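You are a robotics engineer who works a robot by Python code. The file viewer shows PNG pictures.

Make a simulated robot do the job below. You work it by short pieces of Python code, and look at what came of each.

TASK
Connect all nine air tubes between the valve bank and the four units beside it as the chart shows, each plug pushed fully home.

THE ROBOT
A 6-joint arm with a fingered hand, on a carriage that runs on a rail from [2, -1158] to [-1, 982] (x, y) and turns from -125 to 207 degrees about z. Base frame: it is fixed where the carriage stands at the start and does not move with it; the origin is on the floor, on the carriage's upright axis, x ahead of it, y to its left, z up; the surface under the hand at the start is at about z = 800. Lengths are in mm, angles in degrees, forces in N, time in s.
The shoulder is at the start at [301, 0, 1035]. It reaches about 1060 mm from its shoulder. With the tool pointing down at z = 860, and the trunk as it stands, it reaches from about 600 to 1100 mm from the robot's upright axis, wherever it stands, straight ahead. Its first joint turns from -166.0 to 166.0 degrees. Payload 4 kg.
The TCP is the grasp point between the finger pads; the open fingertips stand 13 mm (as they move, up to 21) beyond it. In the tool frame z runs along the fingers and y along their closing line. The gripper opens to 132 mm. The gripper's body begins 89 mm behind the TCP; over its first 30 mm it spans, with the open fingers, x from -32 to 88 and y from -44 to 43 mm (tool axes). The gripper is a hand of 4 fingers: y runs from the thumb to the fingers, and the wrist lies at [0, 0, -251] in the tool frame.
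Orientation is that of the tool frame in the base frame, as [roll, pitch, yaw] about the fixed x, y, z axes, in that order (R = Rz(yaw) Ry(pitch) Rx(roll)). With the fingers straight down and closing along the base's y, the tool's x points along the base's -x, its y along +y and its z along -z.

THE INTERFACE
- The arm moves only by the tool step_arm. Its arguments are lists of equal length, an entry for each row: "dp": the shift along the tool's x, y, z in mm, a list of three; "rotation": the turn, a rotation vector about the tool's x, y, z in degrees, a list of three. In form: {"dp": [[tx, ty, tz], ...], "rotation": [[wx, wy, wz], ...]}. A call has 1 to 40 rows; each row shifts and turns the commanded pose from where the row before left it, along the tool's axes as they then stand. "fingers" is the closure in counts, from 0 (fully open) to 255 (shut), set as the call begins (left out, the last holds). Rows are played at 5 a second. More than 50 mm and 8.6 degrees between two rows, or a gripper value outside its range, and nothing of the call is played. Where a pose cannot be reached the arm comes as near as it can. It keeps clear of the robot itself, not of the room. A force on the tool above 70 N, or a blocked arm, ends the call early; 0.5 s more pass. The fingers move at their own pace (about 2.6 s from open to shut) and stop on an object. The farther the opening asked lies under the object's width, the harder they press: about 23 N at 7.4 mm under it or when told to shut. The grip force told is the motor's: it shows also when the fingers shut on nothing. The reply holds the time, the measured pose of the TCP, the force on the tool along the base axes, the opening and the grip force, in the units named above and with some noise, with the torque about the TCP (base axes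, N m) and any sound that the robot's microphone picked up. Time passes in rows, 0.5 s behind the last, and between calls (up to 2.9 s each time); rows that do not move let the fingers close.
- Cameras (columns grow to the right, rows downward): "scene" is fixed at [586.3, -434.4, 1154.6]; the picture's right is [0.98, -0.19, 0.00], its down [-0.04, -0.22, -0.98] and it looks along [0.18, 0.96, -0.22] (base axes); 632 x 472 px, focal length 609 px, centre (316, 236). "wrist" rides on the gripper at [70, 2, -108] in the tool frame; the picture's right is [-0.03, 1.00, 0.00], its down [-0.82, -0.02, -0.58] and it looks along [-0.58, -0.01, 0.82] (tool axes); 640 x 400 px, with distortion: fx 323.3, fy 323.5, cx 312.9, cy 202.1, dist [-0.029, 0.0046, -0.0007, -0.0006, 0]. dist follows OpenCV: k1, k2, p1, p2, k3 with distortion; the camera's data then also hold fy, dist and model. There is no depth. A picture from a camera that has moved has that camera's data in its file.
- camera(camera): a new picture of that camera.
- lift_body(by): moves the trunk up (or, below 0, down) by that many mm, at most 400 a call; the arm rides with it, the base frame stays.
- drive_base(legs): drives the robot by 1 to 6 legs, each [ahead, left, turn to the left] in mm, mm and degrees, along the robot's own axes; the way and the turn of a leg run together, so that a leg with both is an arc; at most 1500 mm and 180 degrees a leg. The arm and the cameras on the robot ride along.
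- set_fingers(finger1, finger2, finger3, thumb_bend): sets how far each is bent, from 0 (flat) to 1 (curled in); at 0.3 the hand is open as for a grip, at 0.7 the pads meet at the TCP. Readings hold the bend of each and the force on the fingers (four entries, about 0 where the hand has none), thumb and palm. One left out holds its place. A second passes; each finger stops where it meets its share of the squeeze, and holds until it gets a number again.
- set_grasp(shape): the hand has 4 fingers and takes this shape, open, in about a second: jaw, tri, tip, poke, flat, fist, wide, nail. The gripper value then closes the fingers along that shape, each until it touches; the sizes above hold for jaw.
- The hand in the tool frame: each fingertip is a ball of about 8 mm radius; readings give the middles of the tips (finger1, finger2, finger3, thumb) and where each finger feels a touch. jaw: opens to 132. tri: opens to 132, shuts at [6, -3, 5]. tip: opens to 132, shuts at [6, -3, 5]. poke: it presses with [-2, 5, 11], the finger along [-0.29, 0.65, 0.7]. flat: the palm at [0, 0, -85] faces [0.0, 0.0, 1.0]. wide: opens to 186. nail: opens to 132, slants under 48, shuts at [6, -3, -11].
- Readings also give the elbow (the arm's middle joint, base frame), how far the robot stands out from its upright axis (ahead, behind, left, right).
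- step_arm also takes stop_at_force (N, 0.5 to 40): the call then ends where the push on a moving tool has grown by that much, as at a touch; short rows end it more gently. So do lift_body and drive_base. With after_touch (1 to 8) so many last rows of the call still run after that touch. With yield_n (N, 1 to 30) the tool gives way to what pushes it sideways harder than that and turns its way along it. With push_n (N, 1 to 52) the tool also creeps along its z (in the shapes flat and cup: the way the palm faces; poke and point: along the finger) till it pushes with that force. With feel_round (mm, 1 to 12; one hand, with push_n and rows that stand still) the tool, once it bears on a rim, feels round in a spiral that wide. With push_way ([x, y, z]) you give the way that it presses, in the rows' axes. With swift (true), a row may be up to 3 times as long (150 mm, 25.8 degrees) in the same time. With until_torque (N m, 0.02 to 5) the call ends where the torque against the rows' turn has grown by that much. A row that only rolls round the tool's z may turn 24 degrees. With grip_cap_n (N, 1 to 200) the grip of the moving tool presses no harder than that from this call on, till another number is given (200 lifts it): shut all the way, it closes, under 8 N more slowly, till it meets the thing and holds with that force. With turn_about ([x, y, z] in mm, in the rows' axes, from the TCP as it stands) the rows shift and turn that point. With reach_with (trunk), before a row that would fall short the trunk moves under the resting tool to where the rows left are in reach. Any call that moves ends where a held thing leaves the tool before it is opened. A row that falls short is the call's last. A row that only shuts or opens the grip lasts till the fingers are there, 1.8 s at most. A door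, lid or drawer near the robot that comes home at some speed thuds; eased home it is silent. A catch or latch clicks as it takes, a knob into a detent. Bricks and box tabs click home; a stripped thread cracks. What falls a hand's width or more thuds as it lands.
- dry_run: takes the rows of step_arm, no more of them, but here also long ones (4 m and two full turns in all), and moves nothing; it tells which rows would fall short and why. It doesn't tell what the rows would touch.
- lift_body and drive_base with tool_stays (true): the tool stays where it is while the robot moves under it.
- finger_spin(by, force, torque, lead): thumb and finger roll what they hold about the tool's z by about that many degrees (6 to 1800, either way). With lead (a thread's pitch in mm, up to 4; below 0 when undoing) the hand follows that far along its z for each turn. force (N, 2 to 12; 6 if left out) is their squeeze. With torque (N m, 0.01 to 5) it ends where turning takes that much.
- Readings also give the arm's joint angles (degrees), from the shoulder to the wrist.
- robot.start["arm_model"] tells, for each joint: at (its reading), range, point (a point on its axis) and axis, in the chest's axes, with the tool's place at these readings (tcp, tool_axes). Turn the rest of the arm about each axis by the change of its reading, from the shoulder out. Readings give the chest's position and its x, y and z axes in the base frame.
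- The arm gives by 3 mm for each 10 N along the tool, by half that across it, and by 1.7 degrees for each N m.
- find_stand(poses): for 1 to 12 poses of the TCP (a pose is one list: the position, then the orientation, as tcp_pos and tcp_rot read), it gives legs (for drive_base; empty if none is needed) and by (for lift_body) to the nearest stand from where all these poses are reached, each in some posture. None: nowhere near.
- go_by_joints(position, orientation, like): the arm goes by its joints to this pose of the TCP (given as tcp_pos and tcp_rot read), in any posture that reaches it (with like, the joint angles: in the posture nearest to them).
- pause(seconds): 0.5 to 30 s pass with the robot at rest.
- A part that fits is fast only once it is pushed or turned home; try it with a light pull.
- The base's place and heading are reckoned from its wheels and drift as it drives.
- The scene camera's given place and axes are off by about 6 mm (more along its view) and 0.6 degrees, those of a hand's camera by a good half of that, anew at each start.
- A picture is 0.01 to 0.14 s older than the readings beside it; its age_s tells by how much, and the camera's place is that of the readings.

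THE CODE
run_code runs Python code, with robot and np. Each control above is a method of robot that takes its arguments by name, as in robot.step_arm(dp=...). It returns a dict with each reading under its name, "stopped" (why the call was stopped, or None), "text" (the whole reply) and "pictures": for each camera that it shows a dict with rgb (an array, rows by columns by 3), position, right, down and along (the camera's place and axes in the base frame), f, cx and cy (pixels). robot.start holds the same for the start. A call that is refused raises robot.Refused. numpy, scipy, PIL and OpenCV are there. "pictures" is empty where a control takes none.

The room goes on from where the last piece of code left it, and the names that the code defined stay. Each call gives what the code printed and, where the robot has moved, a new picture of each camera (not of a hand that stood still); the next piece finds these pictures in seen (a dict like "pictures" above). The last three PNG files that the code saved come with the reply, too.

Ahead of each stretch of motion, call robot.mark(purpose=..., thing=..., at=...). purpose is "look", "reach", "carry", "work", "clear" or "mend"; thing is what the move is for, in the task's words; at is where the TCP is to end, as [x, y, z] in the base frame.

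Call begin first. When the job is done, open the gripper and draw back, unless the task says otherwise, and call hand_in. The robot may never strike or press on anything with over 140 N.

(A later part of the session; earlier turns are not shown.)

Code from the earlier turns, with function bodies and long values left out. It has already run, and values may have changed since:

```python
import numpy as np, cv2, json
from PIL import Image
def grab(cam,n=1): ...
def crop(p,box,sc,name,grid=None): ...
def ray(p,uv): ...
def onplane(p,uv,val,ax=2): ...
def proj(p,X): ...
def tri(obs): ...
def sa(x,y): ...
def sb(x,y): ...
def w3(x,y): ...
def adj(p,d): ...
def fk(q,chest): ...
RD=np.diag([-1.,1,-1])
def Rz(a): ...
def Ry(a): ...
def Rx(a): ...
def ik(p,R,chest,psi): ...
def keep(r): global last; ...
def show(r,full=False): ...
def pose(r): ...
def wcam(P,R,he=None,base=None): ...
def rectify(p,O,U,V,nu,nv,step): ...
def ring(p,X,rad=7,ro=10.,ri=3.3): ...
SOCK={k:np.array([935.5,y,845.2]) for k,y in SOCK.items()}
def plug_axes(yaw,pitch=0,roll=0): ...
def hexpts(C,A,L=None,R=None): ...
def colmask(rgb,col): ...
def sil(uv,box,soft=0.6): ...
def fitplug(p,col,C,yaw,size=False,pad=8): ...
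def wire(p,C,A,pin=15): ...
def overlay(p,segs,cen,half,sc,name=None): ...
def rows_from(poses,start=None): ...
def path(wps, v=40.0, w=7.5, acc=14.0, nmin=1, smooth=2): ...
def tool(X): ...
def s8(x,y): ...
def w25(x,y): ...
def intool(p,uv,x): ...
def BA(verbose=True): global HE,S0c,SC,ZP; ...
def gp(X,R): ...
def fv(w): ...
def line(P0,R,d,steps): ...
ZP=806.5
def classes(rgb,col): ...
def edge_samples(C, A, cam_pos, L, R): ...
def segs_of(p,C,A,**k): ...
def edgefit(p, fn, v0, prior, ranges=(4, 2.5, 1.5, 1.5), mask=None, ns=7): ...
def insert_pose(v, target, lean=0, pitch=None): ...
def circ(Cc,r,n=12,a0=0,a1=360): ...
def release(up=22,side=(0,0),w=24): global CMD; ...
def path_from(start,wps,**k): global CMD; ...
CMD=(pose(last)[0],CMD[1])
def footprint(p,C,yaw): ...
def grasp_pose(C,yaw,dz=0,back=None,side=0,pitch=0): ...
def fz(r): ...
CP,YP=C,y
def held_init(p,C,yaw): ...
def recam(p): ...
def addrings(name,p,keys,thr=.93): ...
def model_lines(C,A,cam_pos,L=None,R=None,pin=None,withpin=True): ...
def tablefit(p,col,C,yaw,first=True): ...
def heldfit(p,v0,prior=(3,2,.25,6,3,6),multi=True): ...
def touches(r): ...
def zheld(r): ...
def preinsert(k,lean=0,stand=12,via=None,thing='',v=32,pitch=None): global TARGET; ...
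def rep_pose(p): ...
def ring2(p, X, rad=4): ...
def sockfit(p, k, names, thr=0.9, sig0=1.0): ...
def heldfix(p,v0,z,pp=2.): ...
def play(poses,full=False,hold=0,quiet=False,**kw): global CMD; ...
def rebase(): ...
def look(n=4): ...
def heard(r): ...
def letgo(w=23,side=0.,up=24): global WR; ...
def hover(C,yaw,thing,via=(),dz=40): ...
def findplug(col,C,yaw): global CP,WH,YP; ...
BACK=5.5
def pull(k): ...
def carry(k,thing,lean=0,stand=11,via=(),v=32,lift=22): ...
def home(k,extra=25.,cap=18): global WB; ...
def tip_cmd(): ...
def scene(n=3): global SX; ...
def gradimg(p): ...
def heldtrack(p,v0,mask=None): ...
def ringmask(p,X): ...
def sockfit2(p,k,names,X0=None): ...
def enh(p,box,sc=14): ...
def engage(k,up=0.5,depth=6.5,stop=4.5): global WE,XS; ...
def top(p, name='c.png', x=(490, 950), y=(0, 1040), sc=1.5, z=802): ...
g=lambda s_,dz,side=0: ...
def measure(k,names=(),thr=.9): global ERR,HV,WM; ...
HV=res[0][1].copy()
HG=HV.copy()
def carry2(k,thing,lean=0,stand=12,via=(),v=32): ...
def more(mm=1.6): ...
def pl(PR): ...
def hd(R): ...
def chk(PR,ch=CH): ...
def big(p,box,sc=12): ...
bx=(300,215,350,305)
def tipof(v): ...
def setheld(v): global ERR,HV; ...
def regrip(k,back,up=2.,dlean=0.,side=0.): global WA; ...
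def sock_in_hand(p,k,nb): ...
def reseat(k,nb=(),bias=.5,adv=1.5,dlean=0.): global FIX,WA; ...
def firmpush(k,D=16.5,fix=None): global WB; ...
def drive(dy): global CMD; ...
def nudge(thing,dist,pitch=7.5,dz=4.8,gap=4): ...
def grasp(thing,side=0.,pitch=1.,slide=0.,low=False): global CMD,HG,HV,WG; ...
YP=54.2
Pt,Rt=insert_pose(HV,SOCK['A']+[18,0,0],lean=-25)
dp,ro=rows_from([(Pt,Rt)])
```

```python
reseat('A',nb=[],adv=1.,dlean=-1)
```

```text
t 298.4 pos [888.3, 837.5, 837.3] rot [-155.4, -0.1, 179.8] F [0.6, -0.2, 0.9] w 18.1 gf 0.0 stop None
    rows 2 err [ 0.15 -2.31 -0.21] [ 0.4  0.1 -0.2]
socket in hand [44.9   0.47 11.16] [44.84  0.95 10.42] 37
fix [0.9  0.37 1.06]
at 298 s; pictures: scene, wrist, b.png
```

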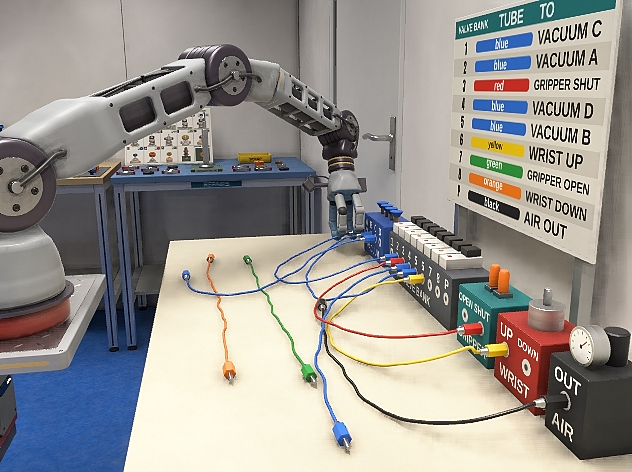

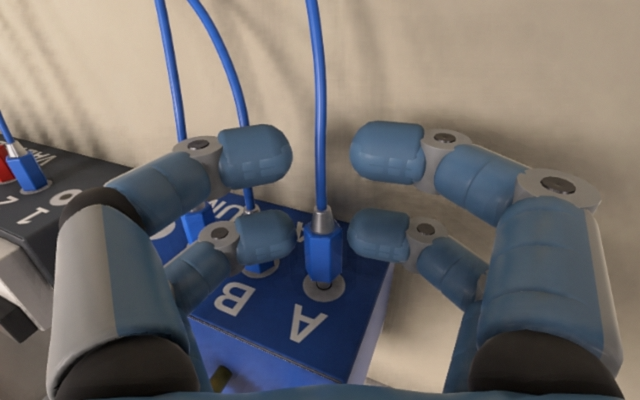

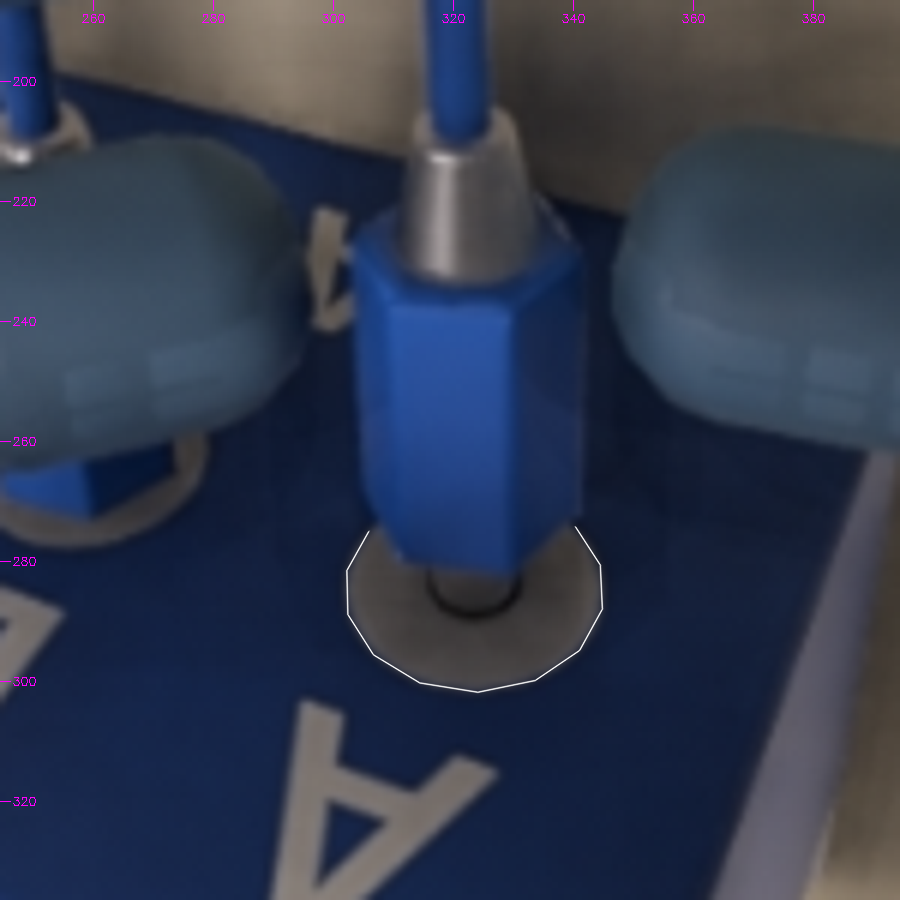

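```python
ok=firmpush('A',D=16,fix=[.9,.4,.9]);print(ok)
if ok: print(pull('A'))
S=scene();top(S);crop(S,(170,225,400,345),6,'b.png',20)
```

```text
t 299.1 pos [889.4, 839.7, 836.7] rot [-155.4, -0.2, 179.8] F [-0.1, 0.9, -0.1] w 8.7 gf 0.1 stop None
    ['touch: [-, [-18.2, 8.2, -9.9], [-19.1, -8.1, -8.4], -]']
   bend [0.73, 0.71, 0.71, 0.59] ff [0.0, 1.4, 1.3, 0.0, 0.0, 0.0] tips [[18.4, 11.0, -10.2], [-18.0, 13.8, -9.0], [-17.8, -13.3, -10.6], [17.5, -11.0, -9.3]] q [-39.4, 64.7, 0.0, 48.8, -18.8, 83.2, -45.5] M [-0.02, 0.0, 0.0]
    rows 1 err [ 0.32 -0.28 -1.4 ] [ 0.4  0.2 -0.2]
t 300.9 pos [900.4, 839.7, 837.9] rot [-155.4, -0.2, 179.8] F [-11.6, -1.5, 0.2] w 0.0 gf 18.1 stop None
    ['touch: [-, [-17.9, 5.9, -13.5], [-18.1, -8.1, -10.9], -]', 'heard: snap']
   bend [0.75, 0.74, 0.73, 0.63] ff [0.0, 14.5, 14.9, 0.0, 0.1, 0.1] tips [[17.9, 4.9, -8.7], [-18.0, 10.6, -11.8], [-18.2, -12.9, -11.4], [18.2, -6.7, -9.4]] q [-38.8, 67.2, 0.0, 43.8, -18.9, 85.5, -46.9] M [0.04, -0.12, 0.04]
    rows 8 err [-4.68 -0.28 -0.2 ] [ 0.4  0.2 -0.2]
True
t 301.8 pos [899.5, 839.3, 836.5] rot [-155.4, -0.2, 179.8] F [6.9, 1.7, 1.1] w 0.0 gf 17.6 stop None
    ['mean force: [5.94, 2.36, 0.1]', 'touch: [-, [-18.3, 6.4, -12.8], [-18.5, -6.7, -10.7], -]']
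    rows 4 err [ 1.75 -0.68 -1.6 ] [ 0.4  0.2 -0.2]
6.9
at 302 s; pictures: scene, wrist, a.png, c.png, b.png
```

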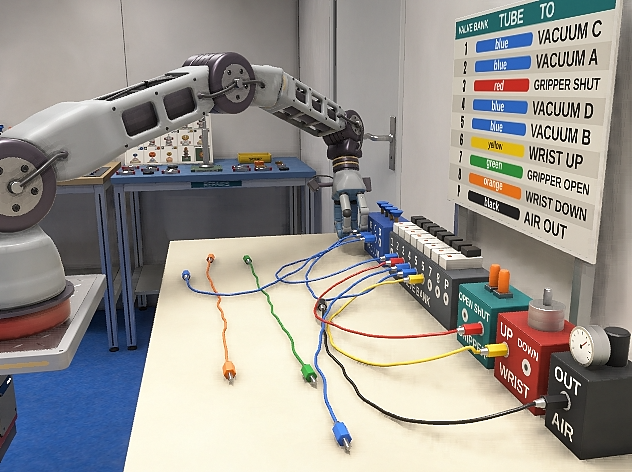

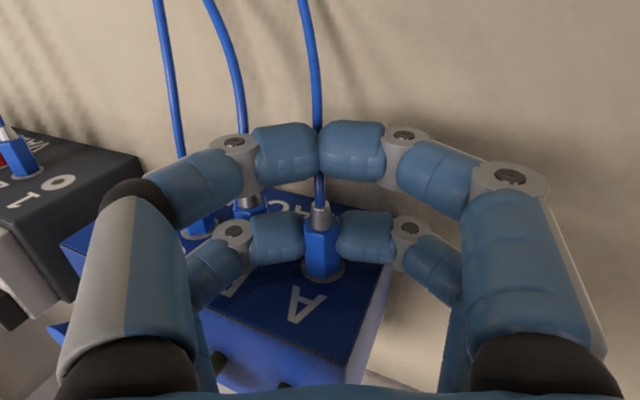

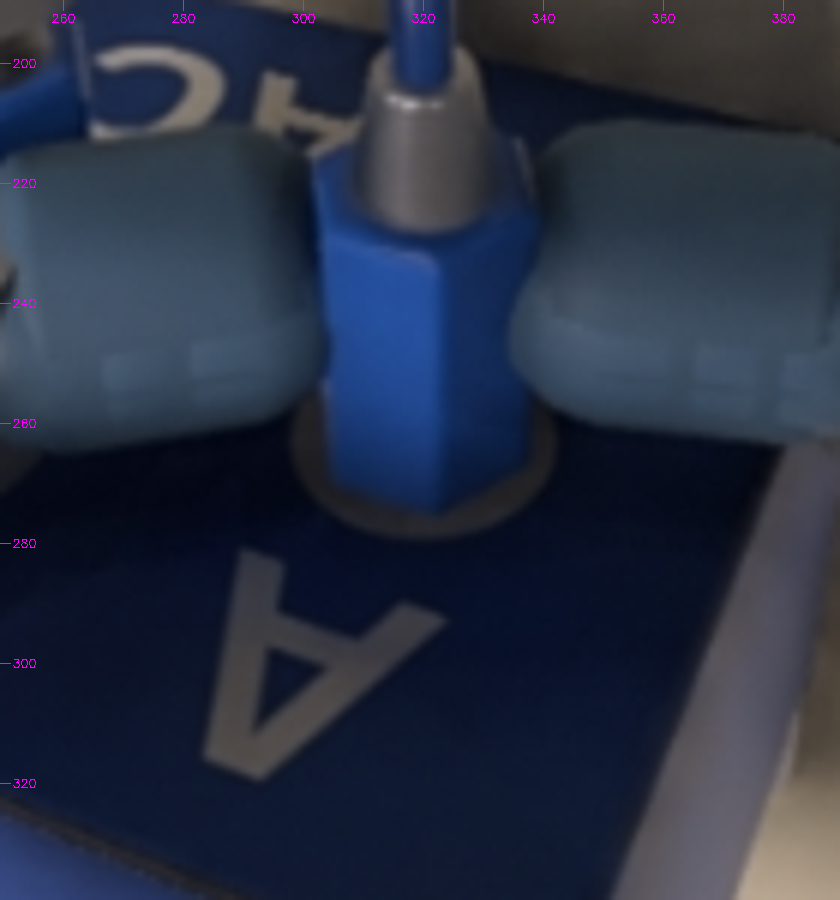

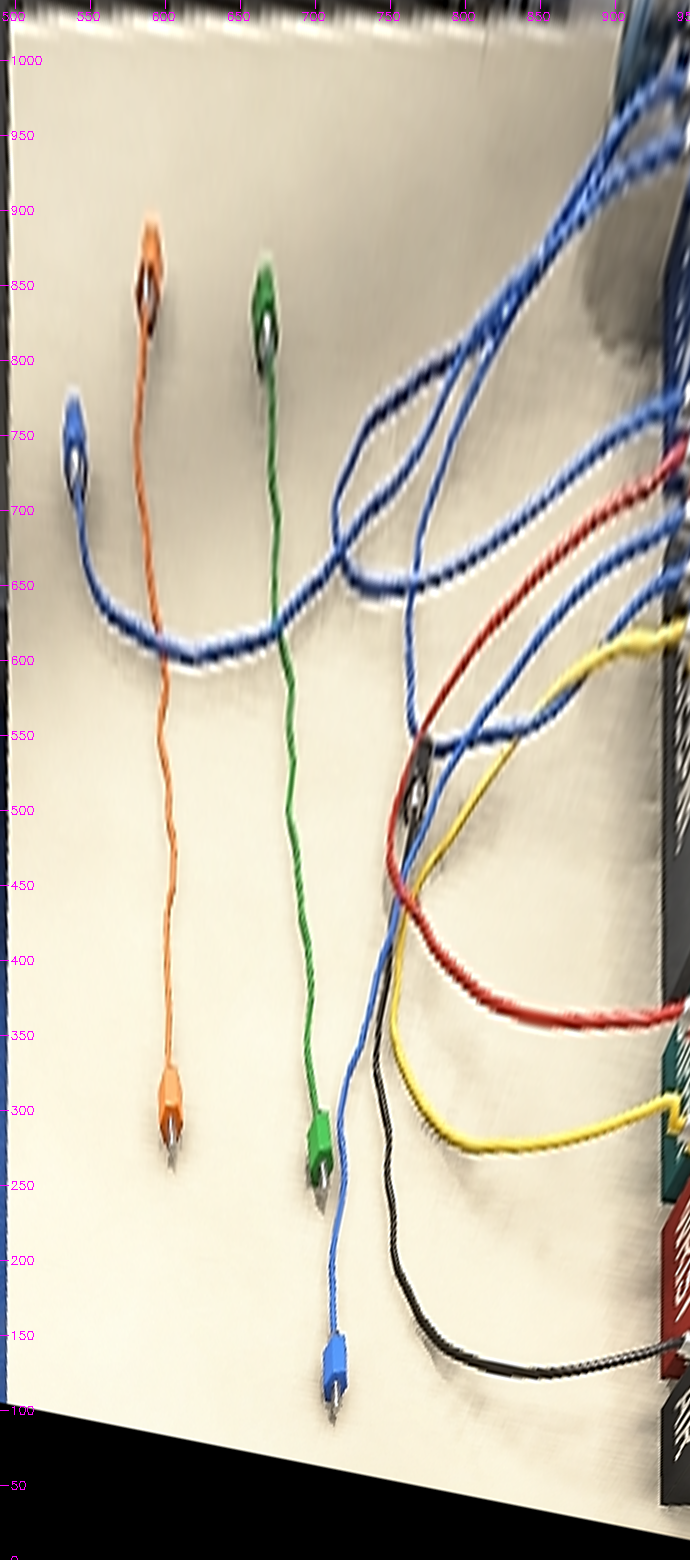

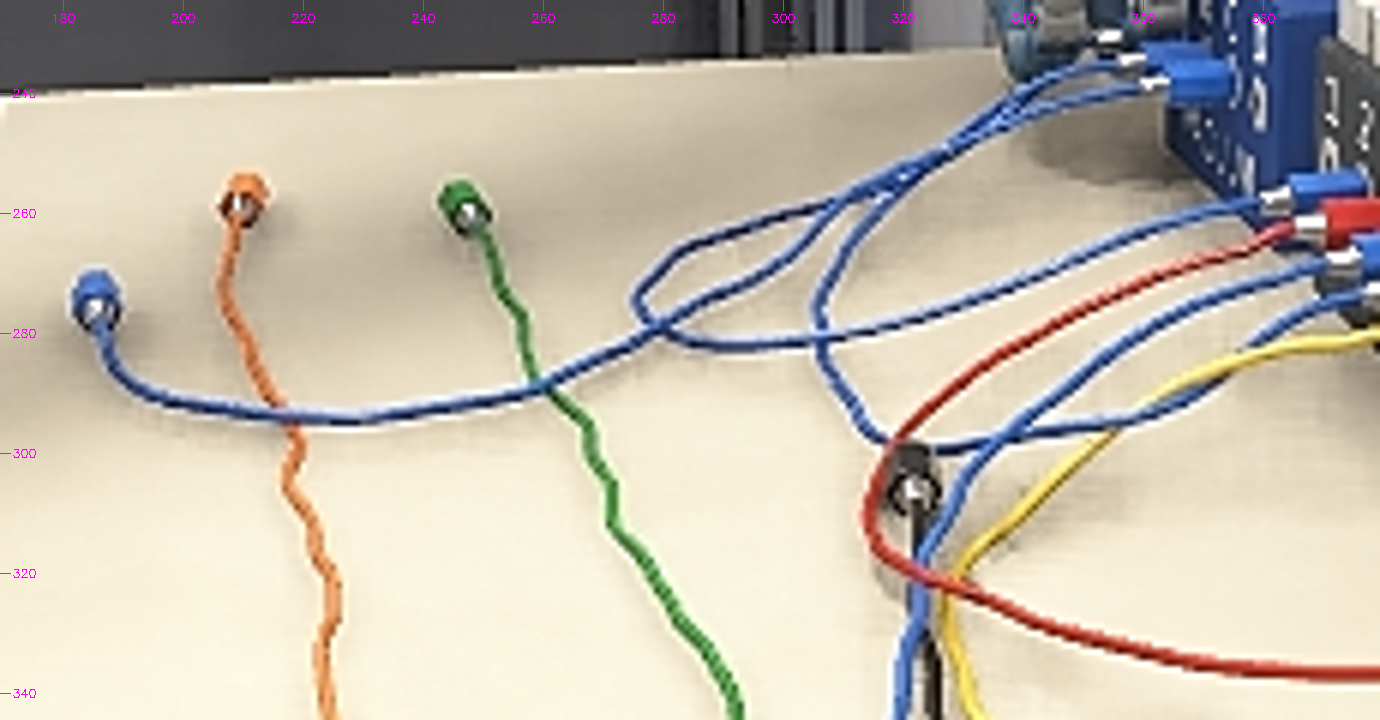

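```python
C,yw,_=fitplug(S,'blue',np.array([539,722,ZP]),95,pad=4);print(C,yw,chk(grasp_pose(C,yw,pitch=1),np.array([298,461,1035.])))
yw=float(np.clip(yw,88,100))
im=letgo();Image.fromarray(np.array(im)).save('a.png')
hover(C,yw,'blue tube plug for port 1',via=[(np.array([830,850,892.]),Rx(-15)@Rz(12)@RD),(np.array([580,715,866.]),Rz(yw-8)@RD)])
Image.fromarray(findplug('blue',C,yw)).save('b.png');print(CP,YP)
```

```text
[541.1  721.97 806.4 ] 95.27542718823364 ([-45.0, 25.0, -0.0, 141.0, -3.0, 15.0, -138.0], np.float64(0.0))
t 303.0 pos [890.2, 848.9, 860.8] rot [-155.4, -0.1, 179.8] F [1.0, 0.0, -0.4] w 23.1 gf 0.1 stop None
    rows 4 err [-0.55 -1.22  0.94] [ 0.4  0.1 -0.2]
t 306.7 pos [542.0, 696.8, 836.3] rot [-180.0, 0.3, -84.5] F [0.5, 0.3, 0.3] w 23.1 gf 0.1 stop None
    rows 16 err [-1.42 -1.69 -0.7 ] [0.3  0.03 0.22]
plug [540.49 722.25 806.4 ] 91.6 q 64
[540.49 722.25 806.4 ] 91.63622686633907
at 307 s; pictures: scene, wrist, a.png, b.png
```

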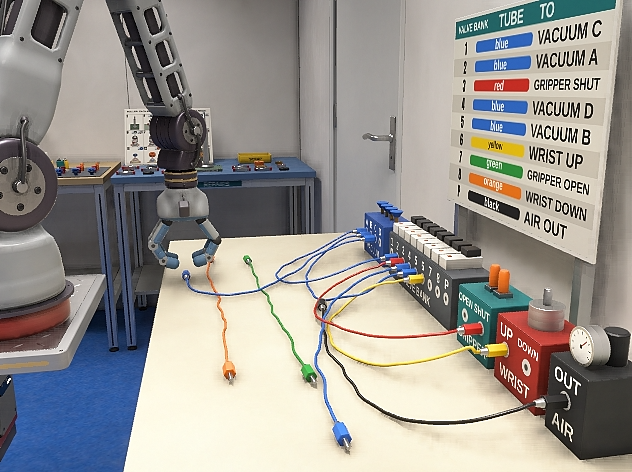

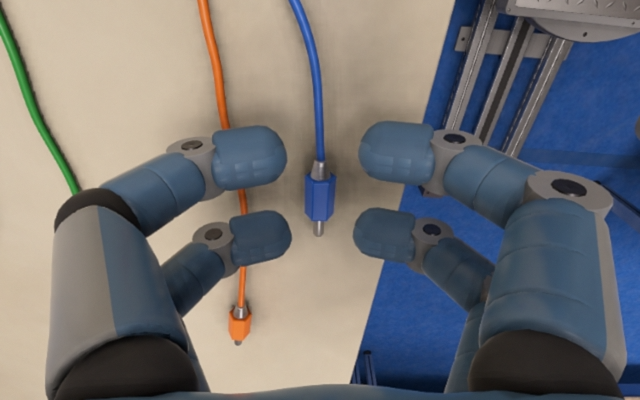

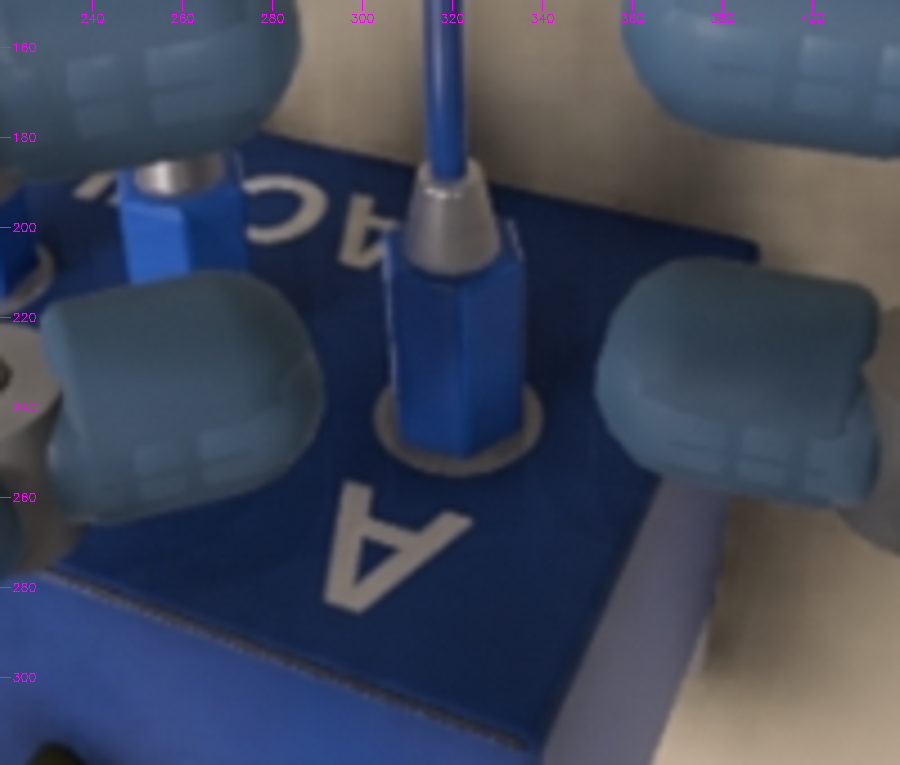

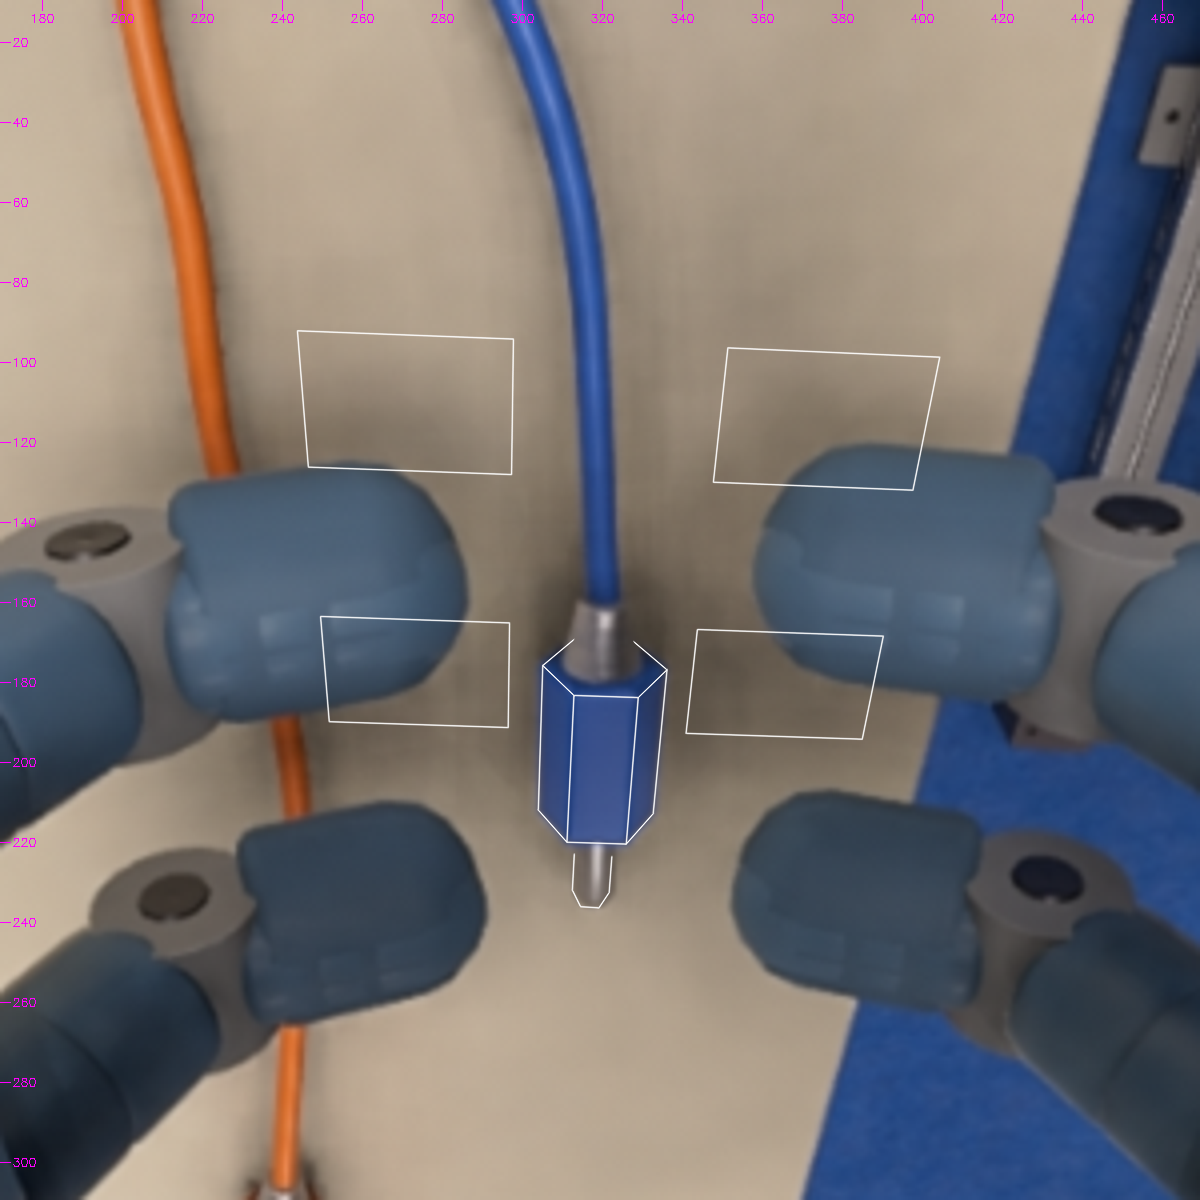

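```python
YP=93.3;print(grasp('blue tube plug for port 1',pitch=1.5))
```

```text
t 308.4 pos [542.6, 698.3, 797.6] rot [-179.9, -0.8, -86.8] F [-0.3, 0.2, 4.3] w 23.7 gf 0.1 stop None
    ['mean force: [-0.23, 0.36, 3.51]', 'touch: [[14.4, 15.6, -2.5], [-20.2, 17.3, -3.1], [-21.7, -16.9, -3.3], -]']
    rows 8 err [ 0.59 -0.12  0.82] [ 0.7  -0.06 -0.1 ]
t 310.6 pos [542.5, 698.0, 797.5] rot [180.0, -1.2, -86.7] F [0.3, -0.2, 1.3] w 5.6 gf 5.4 stop None
    ['mean force: [-0.19, 0.26, 2.77]', 'touch: [[17.9, 5.8, -2.7], [-18.3, 7.3, -10.4], [-17.7, -8.4, -11.3], -]']
   bend [0.75, 0.72, 0.72, 0.6] ff [0.6, 3.8, 3.6, 0.1, 0.2, 0.0] tips [[17.7, 5.6, -10.7], [-17.9, 14.1, -12.4], [-18.0, -13.9, -11.4], [18.3, -9.1, -11.6]] q [-45.1, 24.7, 0.0, 141.5, -4.0, 14.7, -134.3] M [0.0, 0.01, 0.05]
    rows 6 err [ 0.49 -0.42  0.72] [ 0.3   0.02 -0.  ]
held [23.88  0.73 10.16  2.36  1.57  3.6 ] 77 touch 10.850000000000001 -0.5500000000000003
True
at 311 s; pictures: scene, wrist, b.png
```

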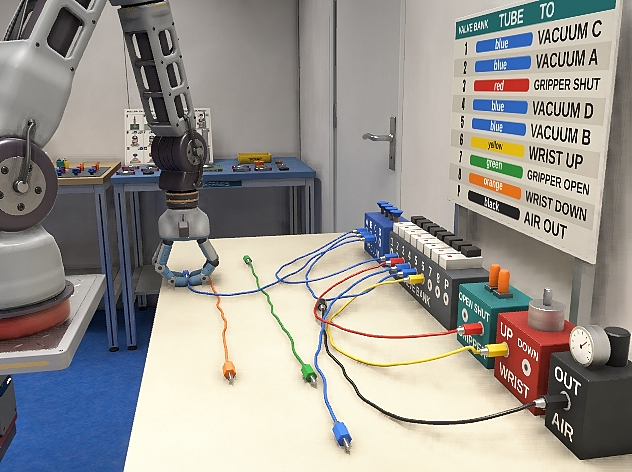

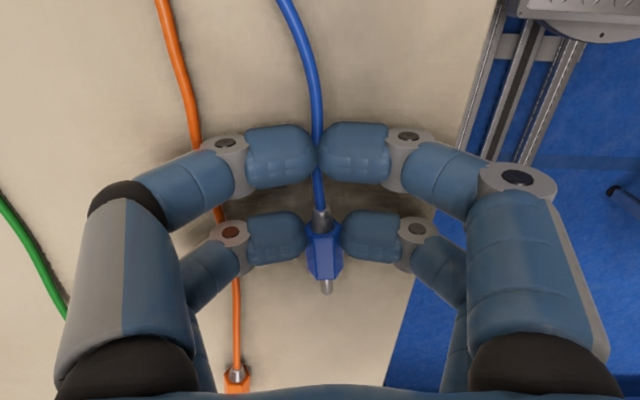

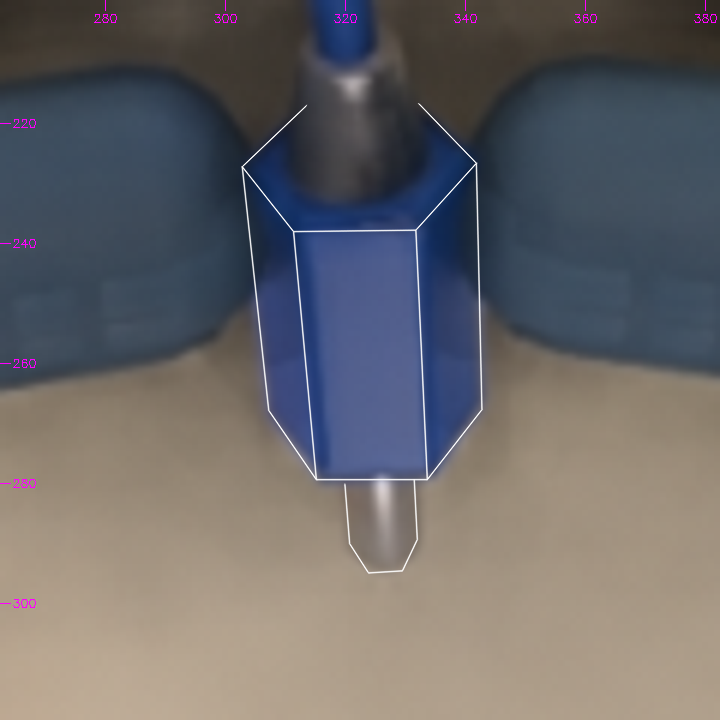

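```python
r=carry('1','blue tube plug to port 1',lean=-25,stand=15,v=32,via=lambda Pt,Rt:[(np.array([595,705,895.]),Rz(68)@RD),(np.array([715,685,915.]),Rx(-10)@Rz(28)@RD),(Pt+[-50,6,30],Rx(3)@Rz(5)@Rt)])
measure('1',[])
Image.fromarray(np.hstack([big(WG,bx),big(WM,bx)])).save('b.png')
```

```text
t 314.8 pos [865.8, 654.4, 837.3] rot [-155.1, -0.4, 177.2] F [-0.2, 0.6, -0.4] w 5.0 gf 5.4 stop None
    ['touch: [-, [-18.6, 7.9, -10.0], [-18.2, -8.1, -9.9], -]']
    rows 19 err [ 0.31 -0.94 -0.25] [ 0.14 -0.03  0.01]
held [23.87  0.65  9.79  2.22  0.45 -1.25] q 86 touch z 9.9 | tip [917.78 658.06 845.24] axis yaw/pitch [-0.6 -0.9] | socket [933.64 658.16 847.  ] [('1', 0.95)] d [ 0.44 -0.85  1.07] [ 0.55 -0.12 -0.34  0.    9.78]
to go [15.85  0.1   1.77]
at 315 s; pictures: scene, wrist, a.png, b.png
```

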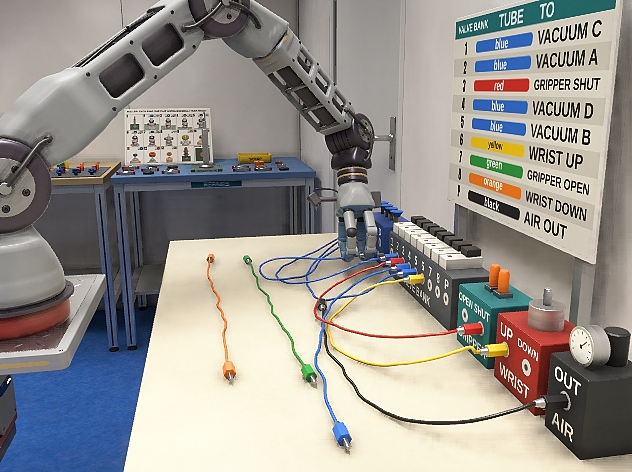

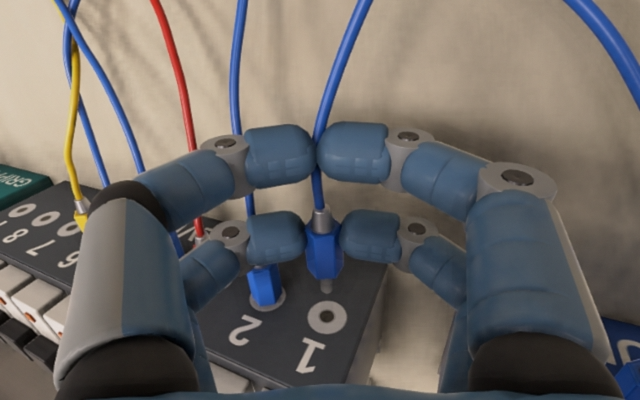

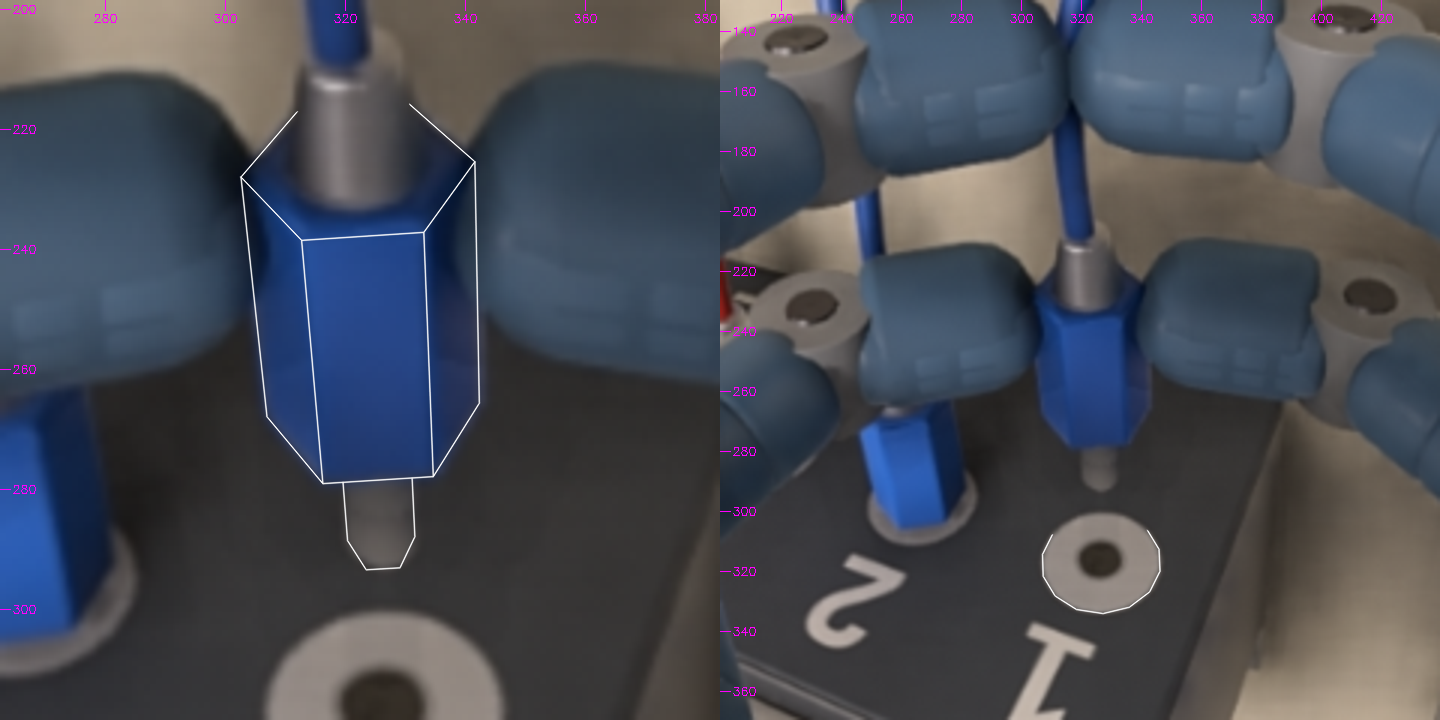

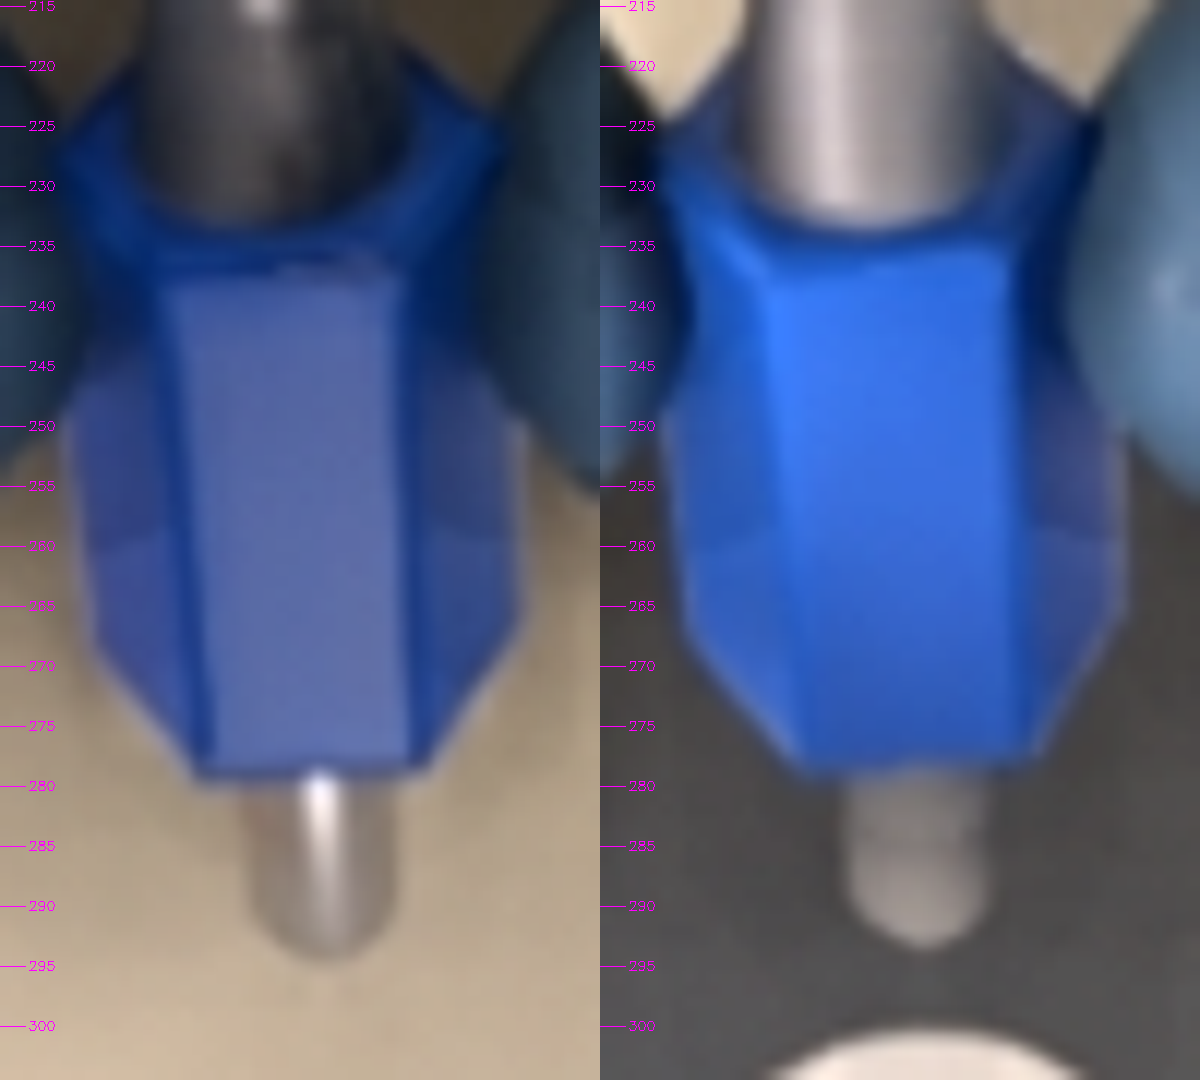

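```python
d=engage('1',up=.5,depth=8,stop=5.4)
```

```text
t 317.4 pos [889.0, 656.1, 839.1] rot [-155.1, -0.3, 177.2] F [-3.8, -0.3, 1.0] w 5.0 gf 5.0 stop None
    ['touch: [-, [-18.6, 8.1, -9.5], [-17.8, -8.0, -11.1], -]']
   bend [0.75, 0.72, 0.72, 0.6] ff [0.0, 3.3, 4.0, 0.1, 0.0, 0.0] tips [[17.7, 5.6, -10.7], [-17.9, 14.1, -12.4], [-18.0, -13.9, -11.4], [18.3, -9.1, -11.6]] q [-26.7, 50.2, 0.0, 79.4, -23.4, 65.4, -48.0] M [-0.02, -0.03, 0.03]
    rows 12 err [-0.42  0.68 -0.61] [ 0.14 -0.13  0.01]
depth 6.4
at 317 s; pictures: scene, wrist, a.png
```

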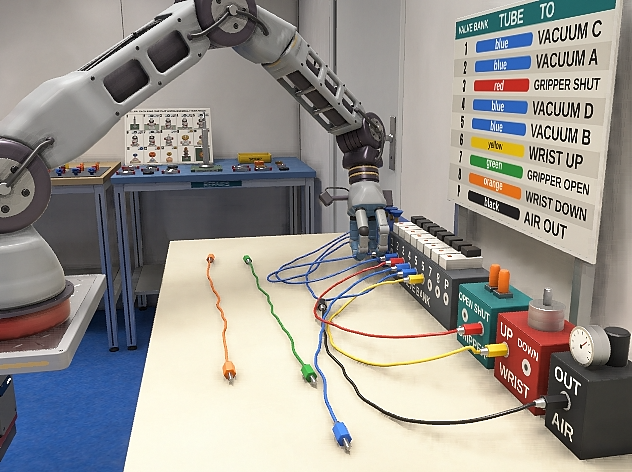

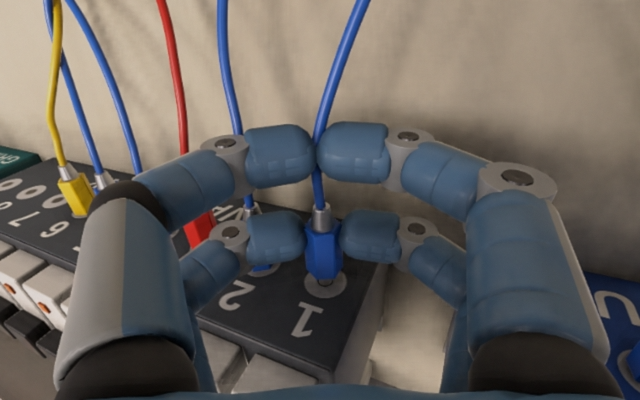

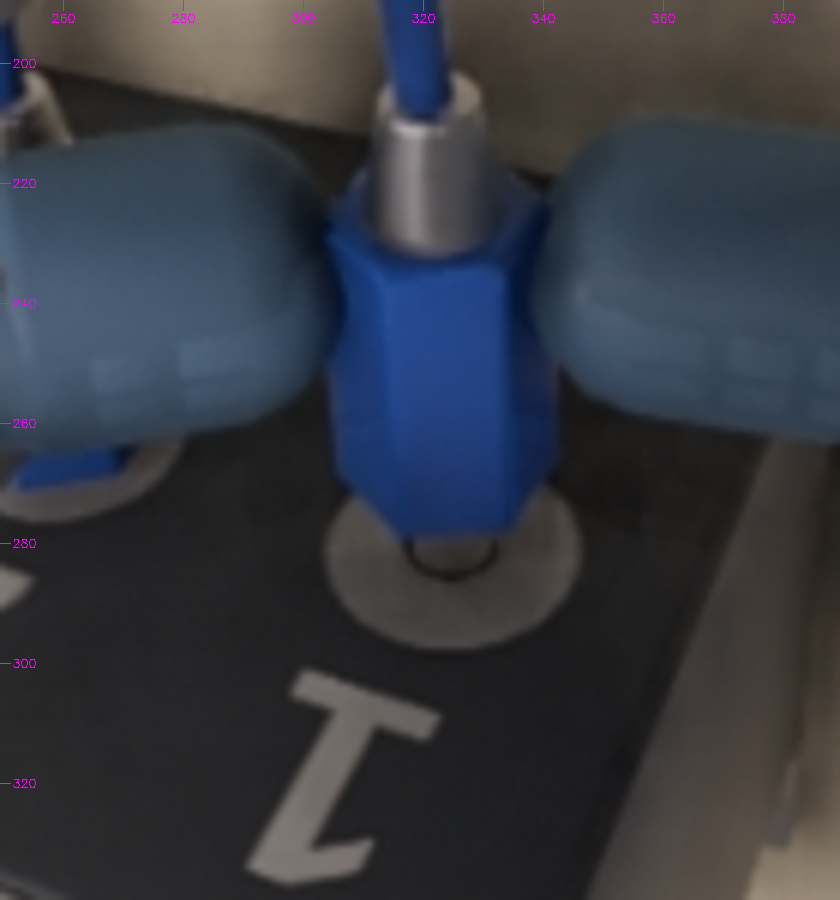

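```python
reseat('1',nb=[],adv=1.)
```

```text
t 318.3 pos [889.1, 654.4, 837.0] rot [-155.2, 0.2, 179.8] F [-0.3, -0.5, 0.3] w 18.8 gf 0.1 stop None
    rows 2 err [ 0.49  0.46 -0.84] [ 0.2 -0.2 -0.2]
socket in hand [44.27 -0.17 10.78] [43.79  1.1   9.96] 37
fix [ 0.27 -0.27  0.68]
at 318 s; pictures: scene, wrist, b.png
```

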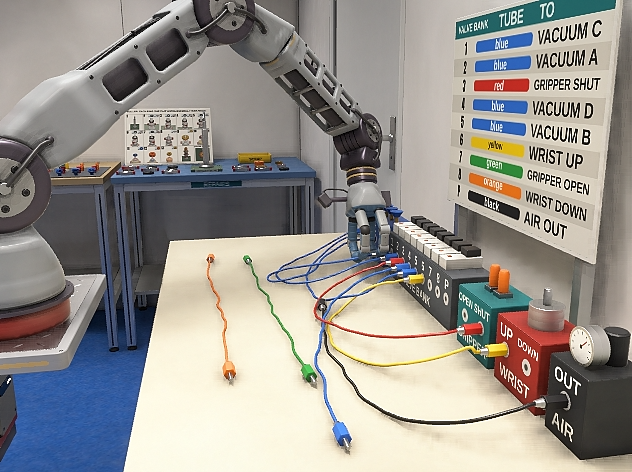

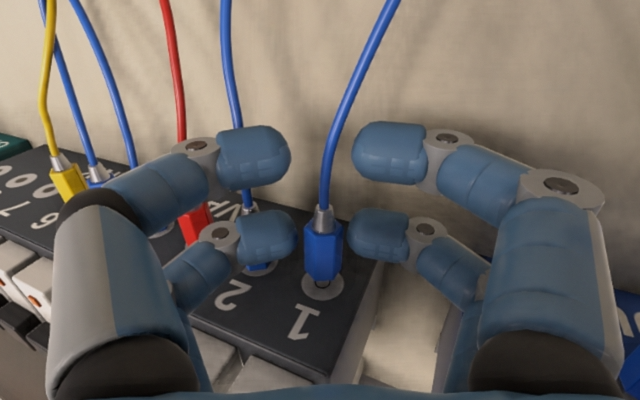

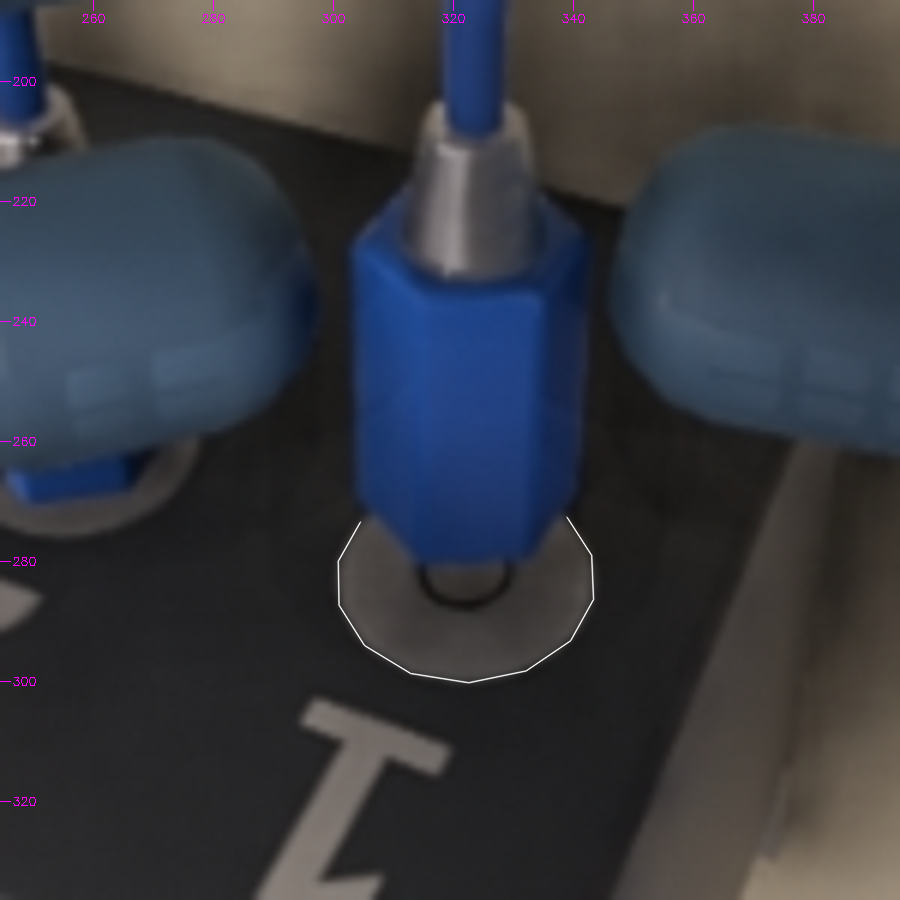

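```python
ok=firmpush('1',D=16,fix=[.4,0,.6]);print(ok)
if ok: print(pull('1'))
S=scene();top(S);crop(S,(230,225,430,365),7,'b.png',20)
```

```text
t 319.9 pos [888.8, 654.1, 837.7] rot [-155.2, 0.2, 179.7] F [0.1, -0.2, 0.3] w 3.5 gf 18.3 stop None
    ['touch: [-, [-18.4, 7.3, -10.6], [-18.4, -7.5, -11.3], -]']
   bend [0.75, 0.72, 0.72, 0.61] ff [0.0, 4.9, 6.0, 0.1, 0.0, 0.1] tips [[18.1, 5.5, -9.3], [-18.0, 14.7, -10.9], [-17.3, -14.0, -11.4], [17.9, -8.3, -9.7]] q [-26.9, 49.5, 0.0, 81.0, -24.7, 63.5, -48.9] M [-0.01, -0.03, 0.0]
    rows 1 err [-0.21 -0.09 -0.68] [ 0.2 -0.2 -0.3]
t 321.6 pos [899.3, 654.6, 836.2] rot [-155.1, 0.1, 179.7] F [-20.0, -1.4, 2.2] w 1.7 gf 18.0 stop None
    ['touch: [-, [-18.3, 7.0, -10.8], [-18.2, -7.2, -13.4], -]', 'heard: snap']
   bend [0.76, 0.73, 0.74, 0.84] ff [0.0, 14.2, 17.0, 0.0, 0.0, 0.1] tips [[18.4, 5.5, -10.0], [-17.8, 11.9, -12.1], [-17.5, -12.2, -13.5], [17.9, -8.3, -9.7]] q [-26.5, 50.8, 0.0, 78.6, -24.6, 64.5, -49.7] M [0.09, -0.3, 0.03]
    rows 8 err [-5.71  0.41 -2.18] [ 0.1 -0.1 -0.3]
True
t 322.5 pos [897.1, 654.0, 837.6] rot [-155.4, 0.2, 179.8] F [7.9, -1.2, 0.8] w 1.8 gf 17.9 stop None
    ['mean force: [7.15, -0.94, 0.48]', 'touch: [-, [-18.1, 7.3, -11.5], [-18.2, -7.2, -13.2], -]']
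    rows 4 err [ 3.   -0.19 -0.78] [ 0.4 -0.2 -0.2]
7.9
at 323 s; pictures: scene, wrist, a.png, c.png, b.png
```

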